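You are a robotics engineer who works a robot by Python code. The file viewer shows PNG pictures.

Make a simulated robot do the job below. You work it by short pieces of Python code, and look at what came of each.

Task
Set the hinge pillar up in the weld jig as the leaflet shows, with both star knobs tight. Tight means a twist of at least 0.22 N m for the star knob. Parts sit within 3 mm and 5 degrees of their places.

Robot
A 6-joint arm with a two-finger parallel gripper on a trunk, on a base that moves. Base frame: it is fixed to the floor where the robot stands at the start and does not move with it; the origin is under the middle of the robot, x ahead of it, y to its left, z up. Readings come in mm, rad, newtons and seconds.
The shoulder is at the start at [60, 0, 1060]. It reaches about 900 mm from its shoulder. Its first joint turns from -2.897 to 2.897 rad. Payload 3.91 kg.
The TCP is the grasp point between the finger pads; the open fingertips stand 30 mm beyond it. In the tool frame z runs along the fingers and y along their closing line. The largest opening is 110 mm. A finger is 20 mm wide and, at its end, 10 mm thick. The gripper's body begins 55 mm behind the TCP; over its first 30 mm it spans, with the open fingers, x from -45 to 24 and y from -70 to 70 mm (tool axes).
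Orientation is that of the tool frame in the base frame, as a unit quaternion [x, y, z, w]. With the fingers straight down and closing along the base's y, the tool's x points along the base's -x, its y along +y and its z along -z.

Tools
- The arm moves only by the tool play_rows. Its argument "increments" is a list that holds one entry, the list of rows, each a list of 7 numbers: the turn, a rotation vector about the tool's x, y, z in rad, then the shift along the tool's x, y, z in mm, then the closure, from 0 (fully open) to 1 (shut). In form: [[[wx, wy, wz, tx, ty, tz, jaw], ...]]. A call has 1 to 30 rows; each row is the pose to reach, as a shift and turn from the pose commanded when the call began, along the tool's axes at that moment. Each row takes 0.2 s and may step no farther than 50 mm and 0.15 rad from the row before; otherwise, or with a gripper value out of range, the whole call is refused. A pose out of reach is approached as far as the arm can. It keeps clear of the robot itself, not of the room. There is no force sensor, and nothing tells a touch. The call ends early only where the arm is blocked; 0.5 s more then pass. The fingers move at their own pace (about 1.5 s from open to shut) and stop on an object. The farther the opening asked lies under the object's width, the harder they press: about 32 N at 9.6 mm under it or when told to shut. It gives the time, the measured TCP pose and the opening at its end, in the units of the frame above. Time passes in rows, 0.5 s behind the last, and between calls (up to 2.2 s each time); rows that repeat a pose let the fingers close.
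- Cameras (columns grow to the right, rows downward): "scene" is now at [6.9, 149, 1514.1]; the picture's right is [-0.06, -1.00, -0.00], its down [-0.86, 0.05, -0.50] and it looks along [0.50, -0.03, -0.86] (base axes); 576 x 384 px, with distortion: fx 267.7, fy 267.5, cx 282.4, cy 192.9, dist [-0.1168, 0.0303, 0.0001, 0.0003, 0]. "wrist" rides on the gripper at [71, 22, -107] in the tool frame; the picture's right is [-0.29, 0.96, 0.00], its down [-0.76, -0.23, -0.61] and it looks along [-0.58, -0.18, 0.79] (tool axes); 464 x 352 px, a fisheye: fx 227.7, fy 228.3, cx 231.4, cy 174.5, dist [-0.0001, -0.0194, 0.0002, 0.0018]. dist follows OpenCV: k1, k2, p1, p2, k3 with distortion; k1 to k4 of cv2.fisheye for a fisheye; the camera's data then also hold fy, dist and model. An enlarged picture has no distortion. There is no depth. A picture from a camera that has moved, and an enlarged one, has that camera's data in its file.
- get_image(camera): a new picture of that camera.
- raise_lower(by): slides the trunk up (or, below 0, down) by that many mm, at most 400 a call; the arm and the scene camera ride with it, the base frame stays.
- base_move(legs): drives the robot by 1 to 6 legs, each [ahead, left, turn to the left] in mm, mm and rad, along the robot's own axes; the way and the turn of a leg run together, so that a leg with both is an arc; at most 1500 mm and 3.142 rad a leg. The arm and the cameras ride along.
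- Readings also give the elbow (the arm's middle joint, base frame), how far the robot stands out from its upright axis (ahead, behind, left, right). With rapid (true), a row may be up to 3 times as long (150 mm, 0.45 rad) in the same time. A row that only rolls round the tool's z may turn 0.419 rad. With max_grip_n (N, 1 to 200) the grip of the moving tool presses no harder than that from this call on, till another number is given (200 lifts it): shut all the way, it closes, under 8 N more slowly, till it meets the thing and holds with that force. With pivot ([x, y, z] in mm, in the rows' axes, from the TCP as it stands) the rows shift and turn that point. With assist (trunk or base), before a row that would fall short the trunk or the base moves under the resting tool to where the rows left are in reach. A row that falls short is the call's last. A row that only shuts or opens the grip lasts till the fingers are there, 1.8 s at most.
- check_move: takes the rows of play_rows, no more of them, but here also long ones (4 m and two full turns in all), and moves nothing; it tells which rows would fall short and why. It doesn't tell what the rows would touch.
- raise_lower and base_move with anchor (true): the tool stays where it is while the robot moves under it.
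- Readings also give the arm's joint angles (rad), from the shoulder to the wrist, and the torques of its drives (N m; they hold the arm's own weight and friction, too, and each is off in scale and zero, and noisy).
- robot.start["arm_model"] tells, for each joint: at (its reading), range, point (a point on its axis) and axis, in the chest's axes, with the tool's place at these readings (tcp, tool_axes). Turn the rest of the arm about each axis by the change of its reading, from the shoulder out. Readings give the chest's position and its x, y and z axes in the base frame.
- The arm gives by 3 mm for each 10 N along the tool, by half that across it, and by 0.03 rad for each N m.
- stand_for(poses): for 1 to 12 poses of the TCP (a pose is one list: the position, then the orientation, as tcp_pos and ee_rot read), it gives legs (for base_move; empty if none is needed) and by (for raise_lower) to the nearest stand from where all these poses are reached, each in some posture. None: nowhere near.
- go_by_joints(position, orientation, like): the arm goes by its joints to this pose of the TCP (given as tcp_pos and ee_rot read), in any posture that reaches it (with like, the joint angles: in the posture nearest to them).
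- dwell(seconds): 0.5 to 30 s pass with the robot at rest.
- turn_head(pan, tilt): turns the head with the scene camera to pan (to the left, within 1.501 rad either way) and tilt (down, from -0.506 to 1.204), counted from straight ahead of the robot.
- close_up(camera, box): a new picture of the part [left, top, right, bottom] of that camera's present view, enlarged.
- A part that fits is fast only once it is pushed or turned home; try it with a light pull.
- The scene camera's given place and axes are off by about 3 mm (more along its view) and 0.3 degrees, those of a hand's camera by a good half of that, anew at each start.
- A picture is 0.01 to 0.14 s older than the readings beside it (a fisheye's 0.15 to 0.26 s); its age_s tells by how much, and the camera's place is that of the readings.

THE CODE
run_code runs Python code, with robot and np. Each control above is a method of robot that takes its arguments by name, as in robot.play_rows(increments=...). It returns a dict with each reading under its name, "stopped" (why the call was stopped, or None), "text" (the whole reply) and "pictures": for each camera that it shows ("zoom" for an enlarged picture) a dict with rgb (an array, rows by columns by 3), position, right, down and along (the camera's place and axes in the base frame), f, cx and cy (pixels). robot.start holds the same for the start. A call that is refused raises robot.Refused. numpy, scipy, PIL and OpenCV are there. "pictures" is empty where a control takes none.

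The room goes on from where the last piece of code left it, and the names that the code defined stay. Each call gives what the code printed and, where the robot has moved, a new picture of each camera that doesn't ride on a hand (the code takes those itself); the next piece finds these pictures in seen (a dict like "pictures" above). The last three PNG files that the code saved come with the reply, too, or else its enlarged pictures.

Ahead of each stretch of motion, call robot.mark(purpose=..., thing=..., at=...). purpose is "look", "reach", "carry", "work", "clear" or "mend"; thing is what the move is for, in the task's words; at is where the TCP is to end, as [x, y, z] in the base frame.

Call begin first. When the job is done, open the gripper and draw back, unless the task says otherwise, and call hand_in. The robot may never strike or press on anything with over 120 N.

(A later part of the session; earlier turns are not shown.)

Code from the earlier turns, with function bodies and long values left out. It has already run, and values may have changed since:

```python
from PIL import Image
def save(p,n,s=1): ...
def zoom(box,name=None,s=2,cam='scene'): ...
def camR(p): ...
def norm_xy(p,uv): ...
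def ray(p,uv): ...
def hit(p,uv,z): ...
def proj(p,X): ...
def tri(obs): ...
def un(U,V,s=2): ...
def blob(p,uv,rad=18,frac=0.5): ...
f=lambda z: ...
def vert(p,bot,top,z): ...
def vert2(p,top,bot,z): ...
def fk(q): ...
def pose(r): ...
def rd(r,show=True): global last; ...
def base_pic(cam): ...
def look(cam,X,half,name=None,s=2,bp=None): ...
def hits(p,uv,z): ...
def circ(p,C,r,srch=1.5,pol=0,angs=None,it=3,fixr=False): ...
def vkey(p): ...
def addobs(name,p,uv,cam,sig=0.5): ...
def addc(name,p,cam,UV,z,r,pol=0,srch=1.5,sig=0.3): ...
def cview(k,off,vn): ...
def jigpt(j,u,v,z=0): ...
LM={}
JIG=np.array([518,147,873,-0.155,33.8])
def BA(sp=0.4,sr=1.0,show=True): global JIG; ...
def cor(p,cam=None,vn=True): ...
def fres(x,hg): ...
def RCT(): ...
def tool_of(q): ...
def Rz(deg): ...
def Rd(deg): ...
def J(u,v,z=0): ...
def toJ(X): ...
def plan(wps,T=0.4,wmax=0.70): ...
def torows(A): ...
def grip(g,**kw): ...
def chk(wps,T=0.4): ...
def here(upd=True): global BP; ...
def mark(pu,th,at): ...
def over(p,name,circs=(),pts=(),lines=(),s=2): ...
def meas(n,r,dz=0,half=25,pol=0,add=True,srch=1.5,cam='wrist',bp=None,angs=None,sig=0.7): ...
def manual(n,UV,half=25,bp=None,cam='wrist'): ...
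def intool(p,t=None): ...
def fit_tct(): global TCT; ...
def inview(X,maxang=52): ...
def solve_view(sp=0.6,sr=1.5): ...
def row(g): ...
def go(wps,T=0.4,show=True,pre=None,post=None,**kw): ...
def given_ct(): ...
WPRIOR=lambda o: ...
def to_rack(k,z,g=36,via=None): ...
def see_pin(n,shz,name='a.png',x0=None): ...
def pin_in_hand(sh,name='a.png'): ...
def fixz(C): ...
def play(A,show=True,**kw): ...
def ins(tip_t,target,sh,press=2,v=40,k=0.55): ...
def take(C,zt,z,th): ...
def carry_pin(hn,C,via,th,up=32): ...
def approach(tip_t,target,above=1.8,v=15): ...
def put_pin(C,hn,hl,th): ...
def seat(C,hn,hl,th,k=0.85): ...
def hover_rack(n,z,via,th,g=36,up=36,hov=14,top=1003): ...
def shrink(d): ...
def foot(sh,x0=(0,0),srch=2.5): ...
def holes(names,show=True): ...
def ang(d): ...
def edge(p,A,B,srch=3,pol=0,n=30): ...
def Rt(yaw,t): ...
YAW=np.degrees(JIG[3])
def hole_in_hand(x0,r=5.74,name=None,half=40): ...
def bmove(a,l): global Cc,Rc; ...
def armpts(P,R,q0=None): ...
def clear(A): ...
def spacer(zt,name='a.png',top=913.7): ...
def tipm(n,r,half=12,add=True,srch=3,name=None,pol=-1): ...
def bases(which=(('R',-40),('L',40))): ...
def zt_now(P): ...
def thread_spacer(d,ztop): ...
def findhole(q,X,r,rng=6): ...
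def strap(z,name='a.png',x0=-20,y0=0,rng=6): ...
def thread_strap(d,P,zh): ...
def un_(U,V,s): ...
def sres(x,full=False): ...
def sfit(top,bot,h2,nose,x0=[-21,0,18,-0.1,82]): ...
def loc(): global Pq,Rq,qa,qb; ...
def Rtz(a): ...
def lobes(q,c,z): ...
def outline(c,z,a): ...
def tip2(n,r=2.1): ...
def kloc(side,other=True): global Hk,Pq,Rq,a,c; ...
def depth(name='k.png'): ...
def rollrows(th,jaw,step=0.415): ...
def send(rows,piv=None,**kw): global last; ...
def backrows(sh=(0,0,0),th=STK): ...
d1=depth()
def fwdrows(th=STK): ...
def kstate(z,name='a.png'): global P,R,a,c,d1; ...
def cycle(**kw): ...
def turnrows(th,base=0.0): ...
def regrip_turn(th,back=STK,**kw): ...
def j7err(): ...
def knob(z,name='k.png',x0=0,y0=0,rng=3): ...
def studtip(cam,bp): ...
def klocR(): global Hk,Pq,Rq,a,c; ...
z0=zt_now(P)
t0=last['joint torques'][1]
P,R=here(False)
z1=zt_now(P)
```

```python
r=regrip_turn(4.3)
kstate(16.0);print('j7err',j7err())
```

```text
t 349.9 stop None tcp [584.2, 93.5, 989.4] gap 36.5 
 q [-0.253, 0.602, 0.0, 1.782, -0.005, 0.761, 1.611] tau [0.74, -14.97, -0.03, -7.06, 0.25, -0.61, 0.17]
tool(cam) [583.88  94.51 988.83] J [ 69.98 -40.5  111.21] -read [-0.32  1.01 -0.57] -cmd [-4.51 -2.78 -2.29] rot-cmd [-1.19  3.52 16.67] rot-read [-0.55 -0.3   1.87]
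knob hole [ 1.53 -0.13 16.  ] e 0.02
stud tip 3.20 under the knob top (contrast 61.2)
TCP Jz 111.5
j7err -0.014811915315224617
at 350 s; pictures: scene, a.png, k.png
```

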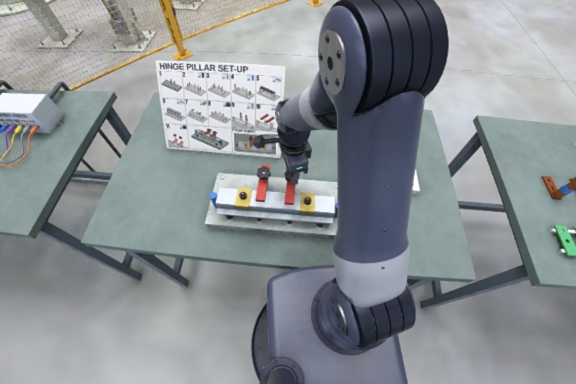

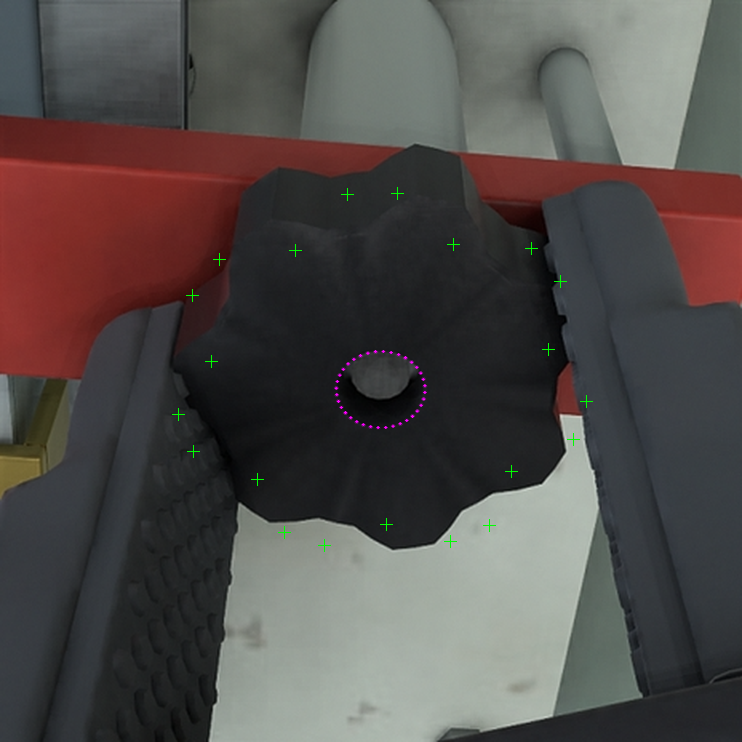

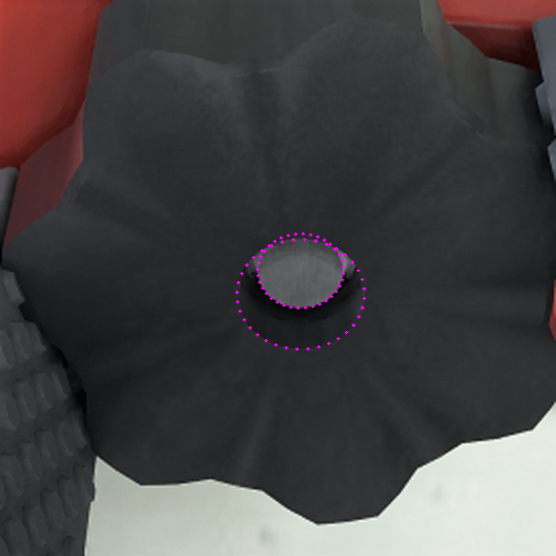

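```python
r=send([[0,0,x,0,0,0,1.0] for x in (0.06,0.14,0.2)])
kstate(16.0);print('j7err',j7err())
```

```text
t 350.8 stop None tcp [584.8, 94.7, 989.4] gap 36.1 
 q [-0.255, 0.6, 0.0, 1.785, -0.002, 0.759, 1.798] tau [0.96, -14.1, -0.23, -7.88, 0.48, -0.48, 0.38]
tool(cam) [583.38  94.66 989.69] J [ 69.46 -40.43 112.07] -read [-1.42 -0.04  0.29] -cmd [-5.02 -2.64 -1.43] rot-cmd [-0.07  3.74 27.23] rot-read [-2.66 -0.58 -0.43]
knob hole [ 0.96  0.04 16.  ] e 0.03
stud tip 3.15 under the knob top (contrast 54.7)
TCP Jz 111.8
j7err -0.02768879514343707
at 351 s; pictures: scene, a.png, k.png
```

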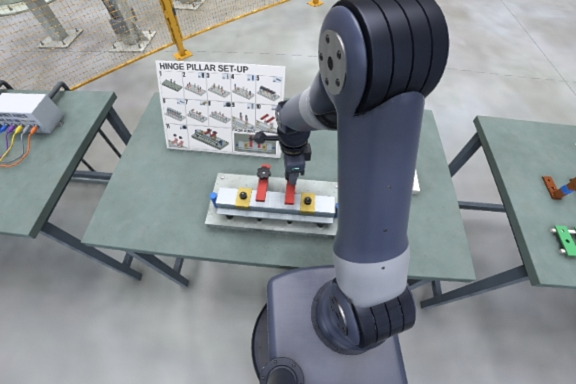

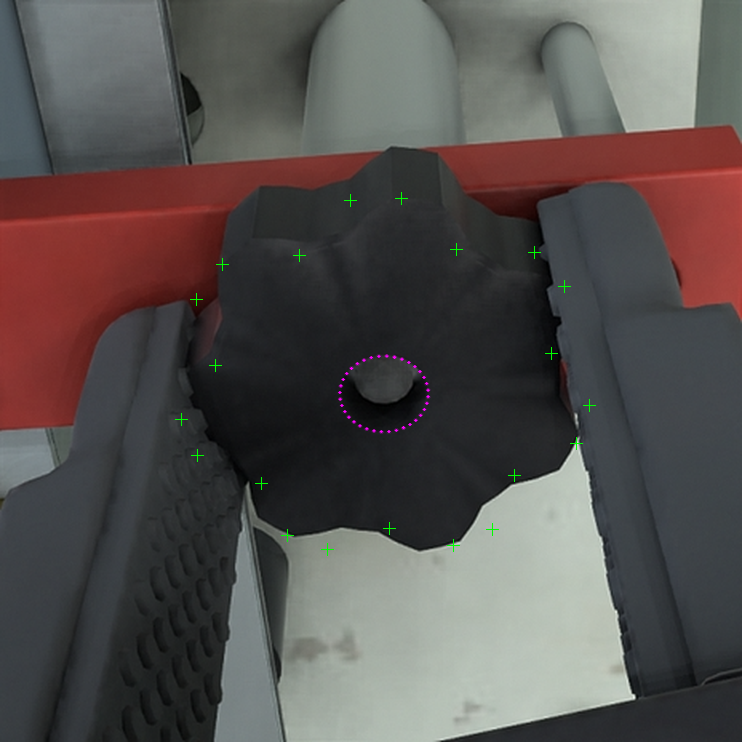

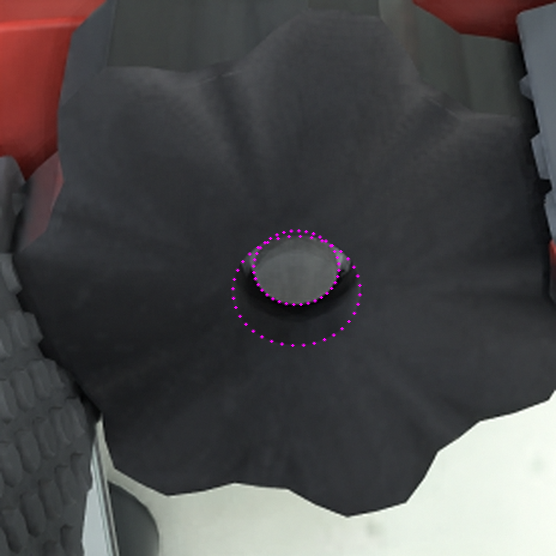

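```python
E=[600,-170,1100]
mark('clear','star knob',E)
grip(56.)
w=[dict(d=[0,0,60],v=140),dict(p=E,g=110)]
clear(plan(w))
go(w)
ps=base_pic('scene')
look('scene',J(20,0,50),52,'a.png',s=1.8,bp=ps)
look('scene',J(20,95,55),28,'b.png',s=1.6,bp=ps)
look('scene',J(20,-95,55),28,'c.png',s=1.6,bp=ps)
```

```text
t 351.9 stop None tcp [584.5, 93.5, 989.8] [0.705, 0.709, -0.002, 0.001] gap 55.9 
 q [-0.253, 0.599, 0.0, 1.784, -0.002, 0.763, 1.815] tau [0.89, -14.05, -0.02, -5.84, -0.02, -0.03, -0.27] chest [147.5, 0.2, 1142.1]
rows 10 arm axis to leaflet 254, hand to leaflet 169, min elbow 1.55 end q [ 0.39  0.47  0.    1.55 -0.    1.12  1.18]
t 355.0 stop None tcp [602.9, -169.4, 1098.7] [0.706, 0.708, 0.0, -0.001] gap 110.1 
 q [0.398, 0.482, 0.0, 1.546, 0.0, 1.115, 1.164] tau [0.69, -13.96, 0.0, -7.59, -0.13, -0.16, -0.17] chest [147.5, -0.5, 1142.1]
at 355 s; pictures: scene, a.png, b.png, c.png
```

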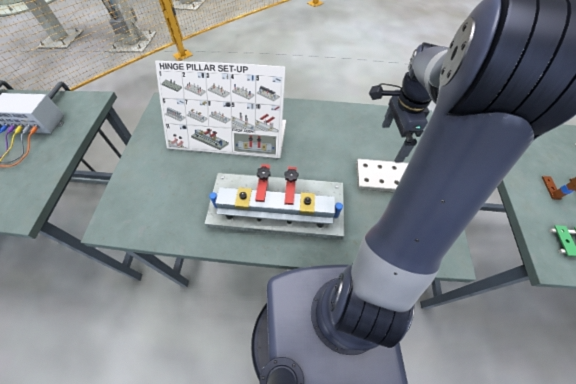

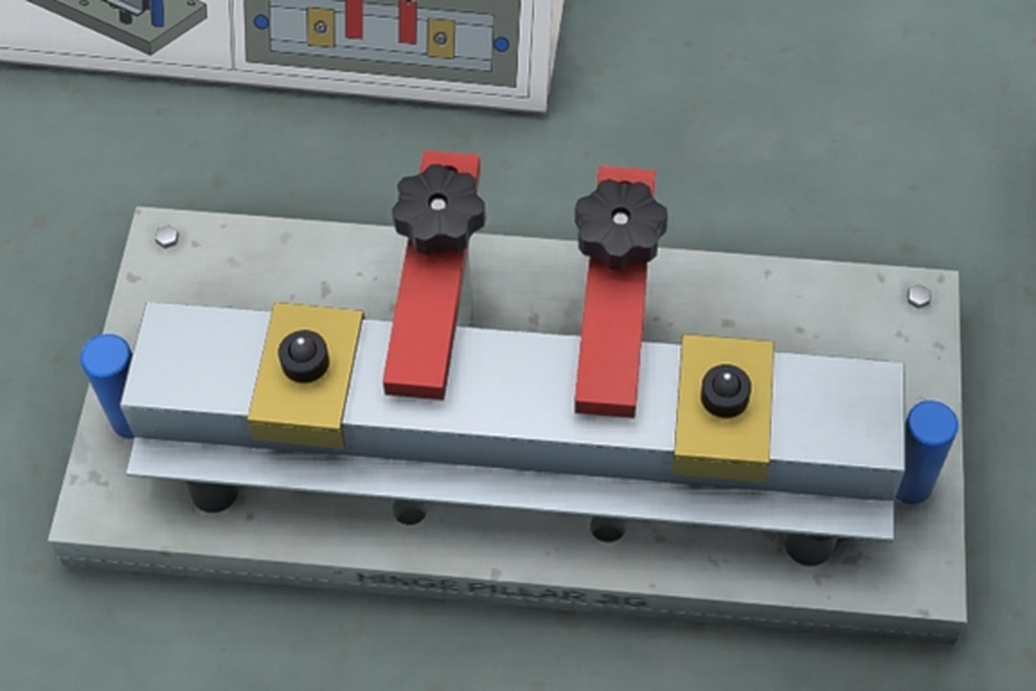

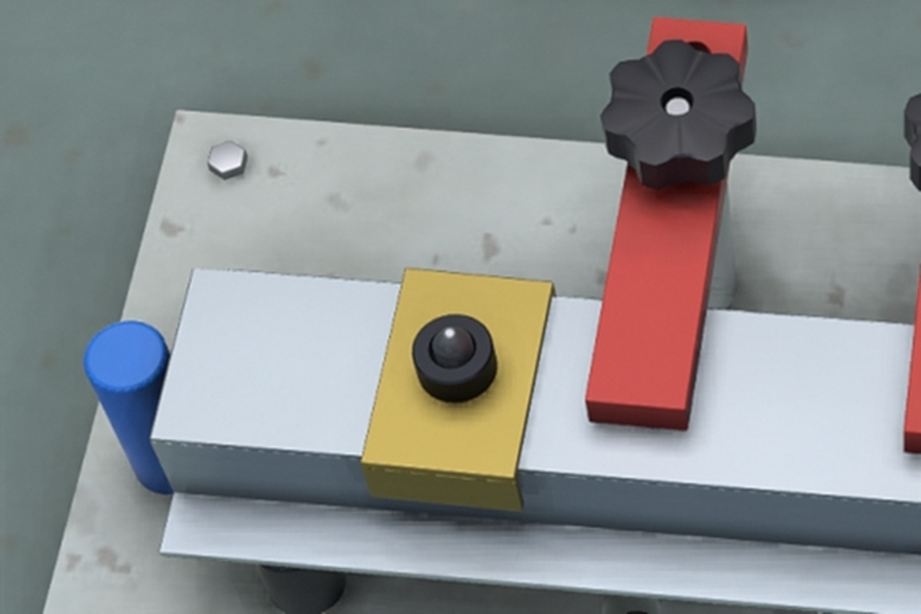

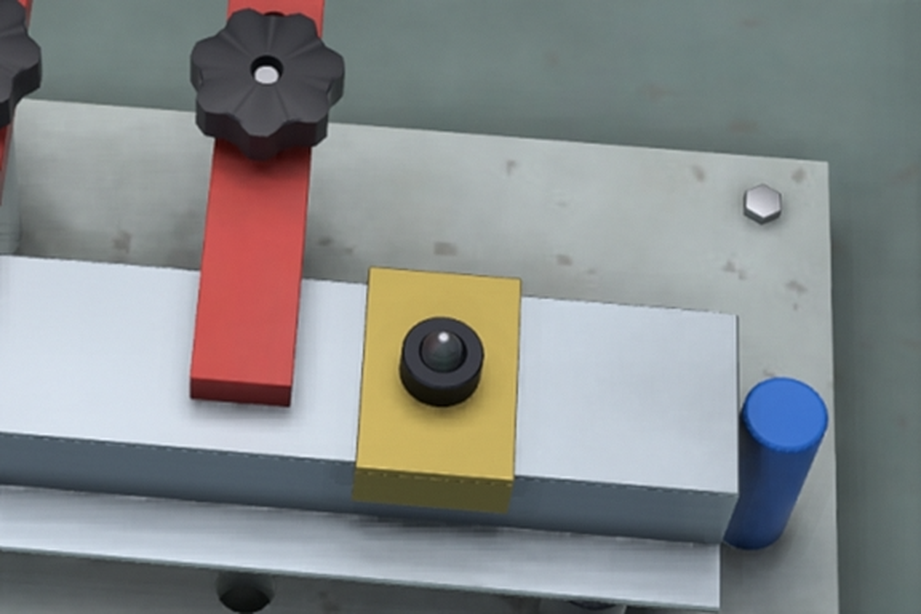

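```python
qb_=cor(look('scene',J(20,95,55),28,None,bp=ps),'scene');qc_=cor(look('scene',J(20,-95,55),28,None,bp=ps),'scene')
def m(q,pts,z,nm):
    X=np.array([toJ(hit(q,un(u,v,1.6),JIG[2]+z)) for u,v in pts]);print(nm,np.round(X[:,:2],1).tolist(),'centre',np.round(X[:,:2].mean(0),1));return X
X=m(qb_,[(587,401),(688,408),(746,25),(654,17)],75.6,'strap L');print(' yaw',ang(X[2:].mean(0)-X[:2].mean(0)))
X=m(qc_,[(191,379),(292,386)],75.6,'strap R nose');print(' yaw',ang(np.array([70,-40,0])-X.mean(0)*[1,1,0]))
X=m(qb_,[(363,462),(515,476),(553,283),(406,268)],66,'bracket L');print(' yaw',ang(X[2:].mean(0)-X[:2].mean(0)))
X=m(qc_,[(356,467),(514,480),(521,279),(370,267)],66,'bracket R');print(' yaw',ang(X[2:].mean(0)-X[:2].mean(0)))
m(qb_,[(151,438),(193,269)],63,'channel L end');m(qc_,[(738,492),(738,316)],63,'channel R end')
m(qb_,[(126,355)],60,'stop L');m(qc_,[(785,413)],60,'stop R')
m(qb_,[(677,101)],94.5,'knob L');m(qc_,[(267,69)],94.5,'knob R')
bw=base_pic('wrist');Image.fromarray(bw['rgb']).resize((928,704),Image.LANCZOS).save('w.png')
zoom([150,55,295,162],'a.png',2,'scene')
```

```text
strap L [[-11.3, 53.6], [-10.9, 27.7], [109.9, 27.3], [110.2, 52.8]] centre [49.4 40.3]
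 yaw -0.2704365979941729
strap R nose [[-13.1, -27.8], [-12.7, -53.4]] centre [-12.9 -40.6]
 yaw 0.414348835798819
bracket L [[-29.2, 109.6], [-29.5, 70.3], [28.3, 69.4], [29.2, 109.0]] centre [-0.3 89.5]
 yaw -0.7462017865546937
bracket R [[-29.1, -71.0], [-29.0, -110.8], [29.6, -110.5], [29.5, -71.0]] centre [  0.3 -90.8]
 yaw 0.12904840142825597
channel L end [[-26.0, 166.1], [25.3, 166.3]] centre [ -0.3 166.2]
channel R end [[-25.5, -167.2], [25.6, -167.4]] centre [   0.  -167.3]
stop L [[-0.7, 179.1]] centre [ -0.7 179.1]
stop R [[-0.3, -179.8]] centre [  -0.3 -179.8]
knob L [[70.0, 40.0]] centre [70. 40.]
knob R [[69.9, -40.0]] centre [ 69.9 -40. ]
at 355 s; pictures: w.png, a.png
```

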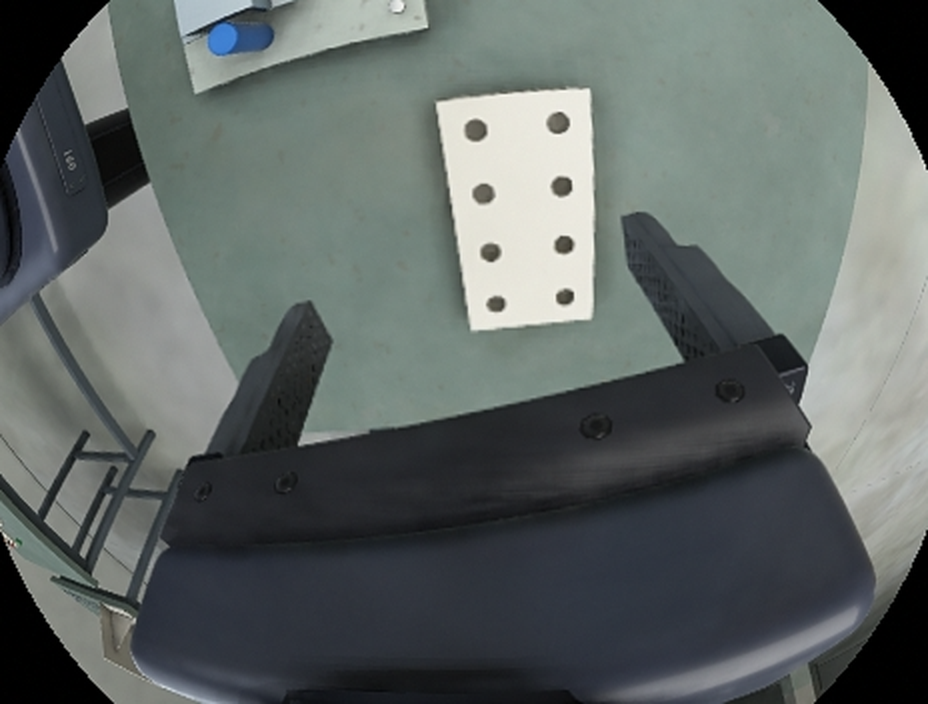

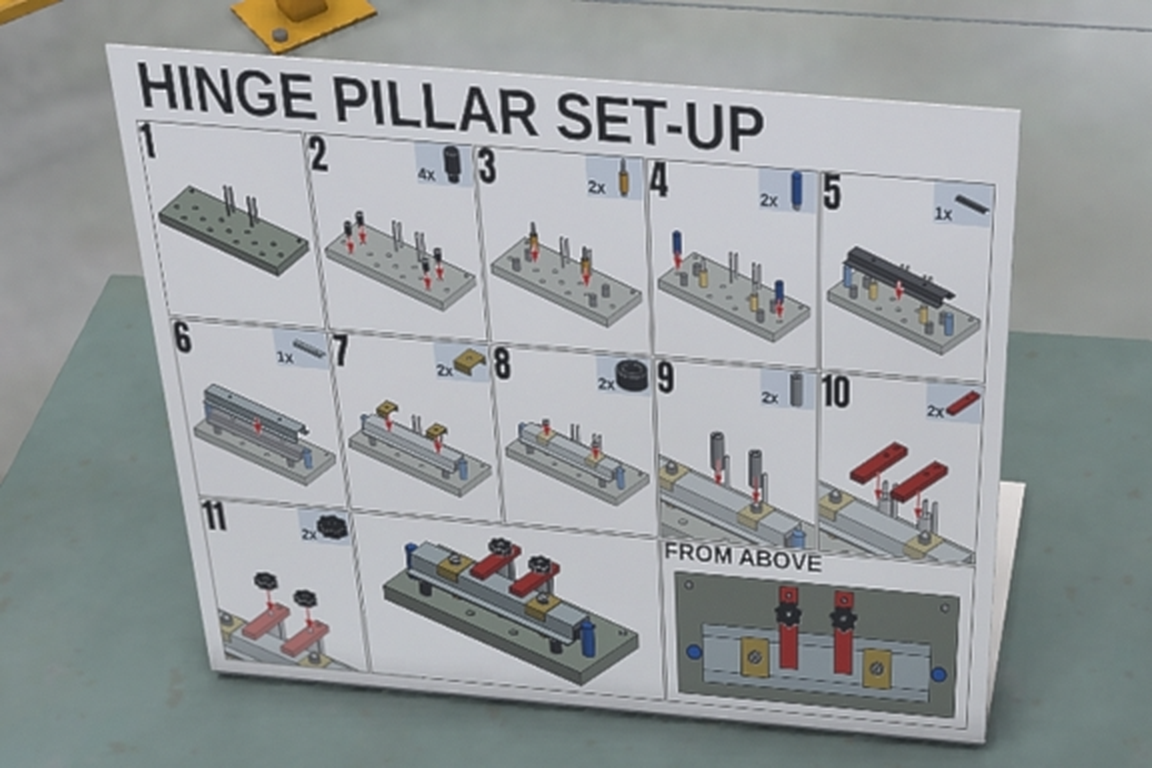

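Request:
hand_in()

```text
Handed in.
```

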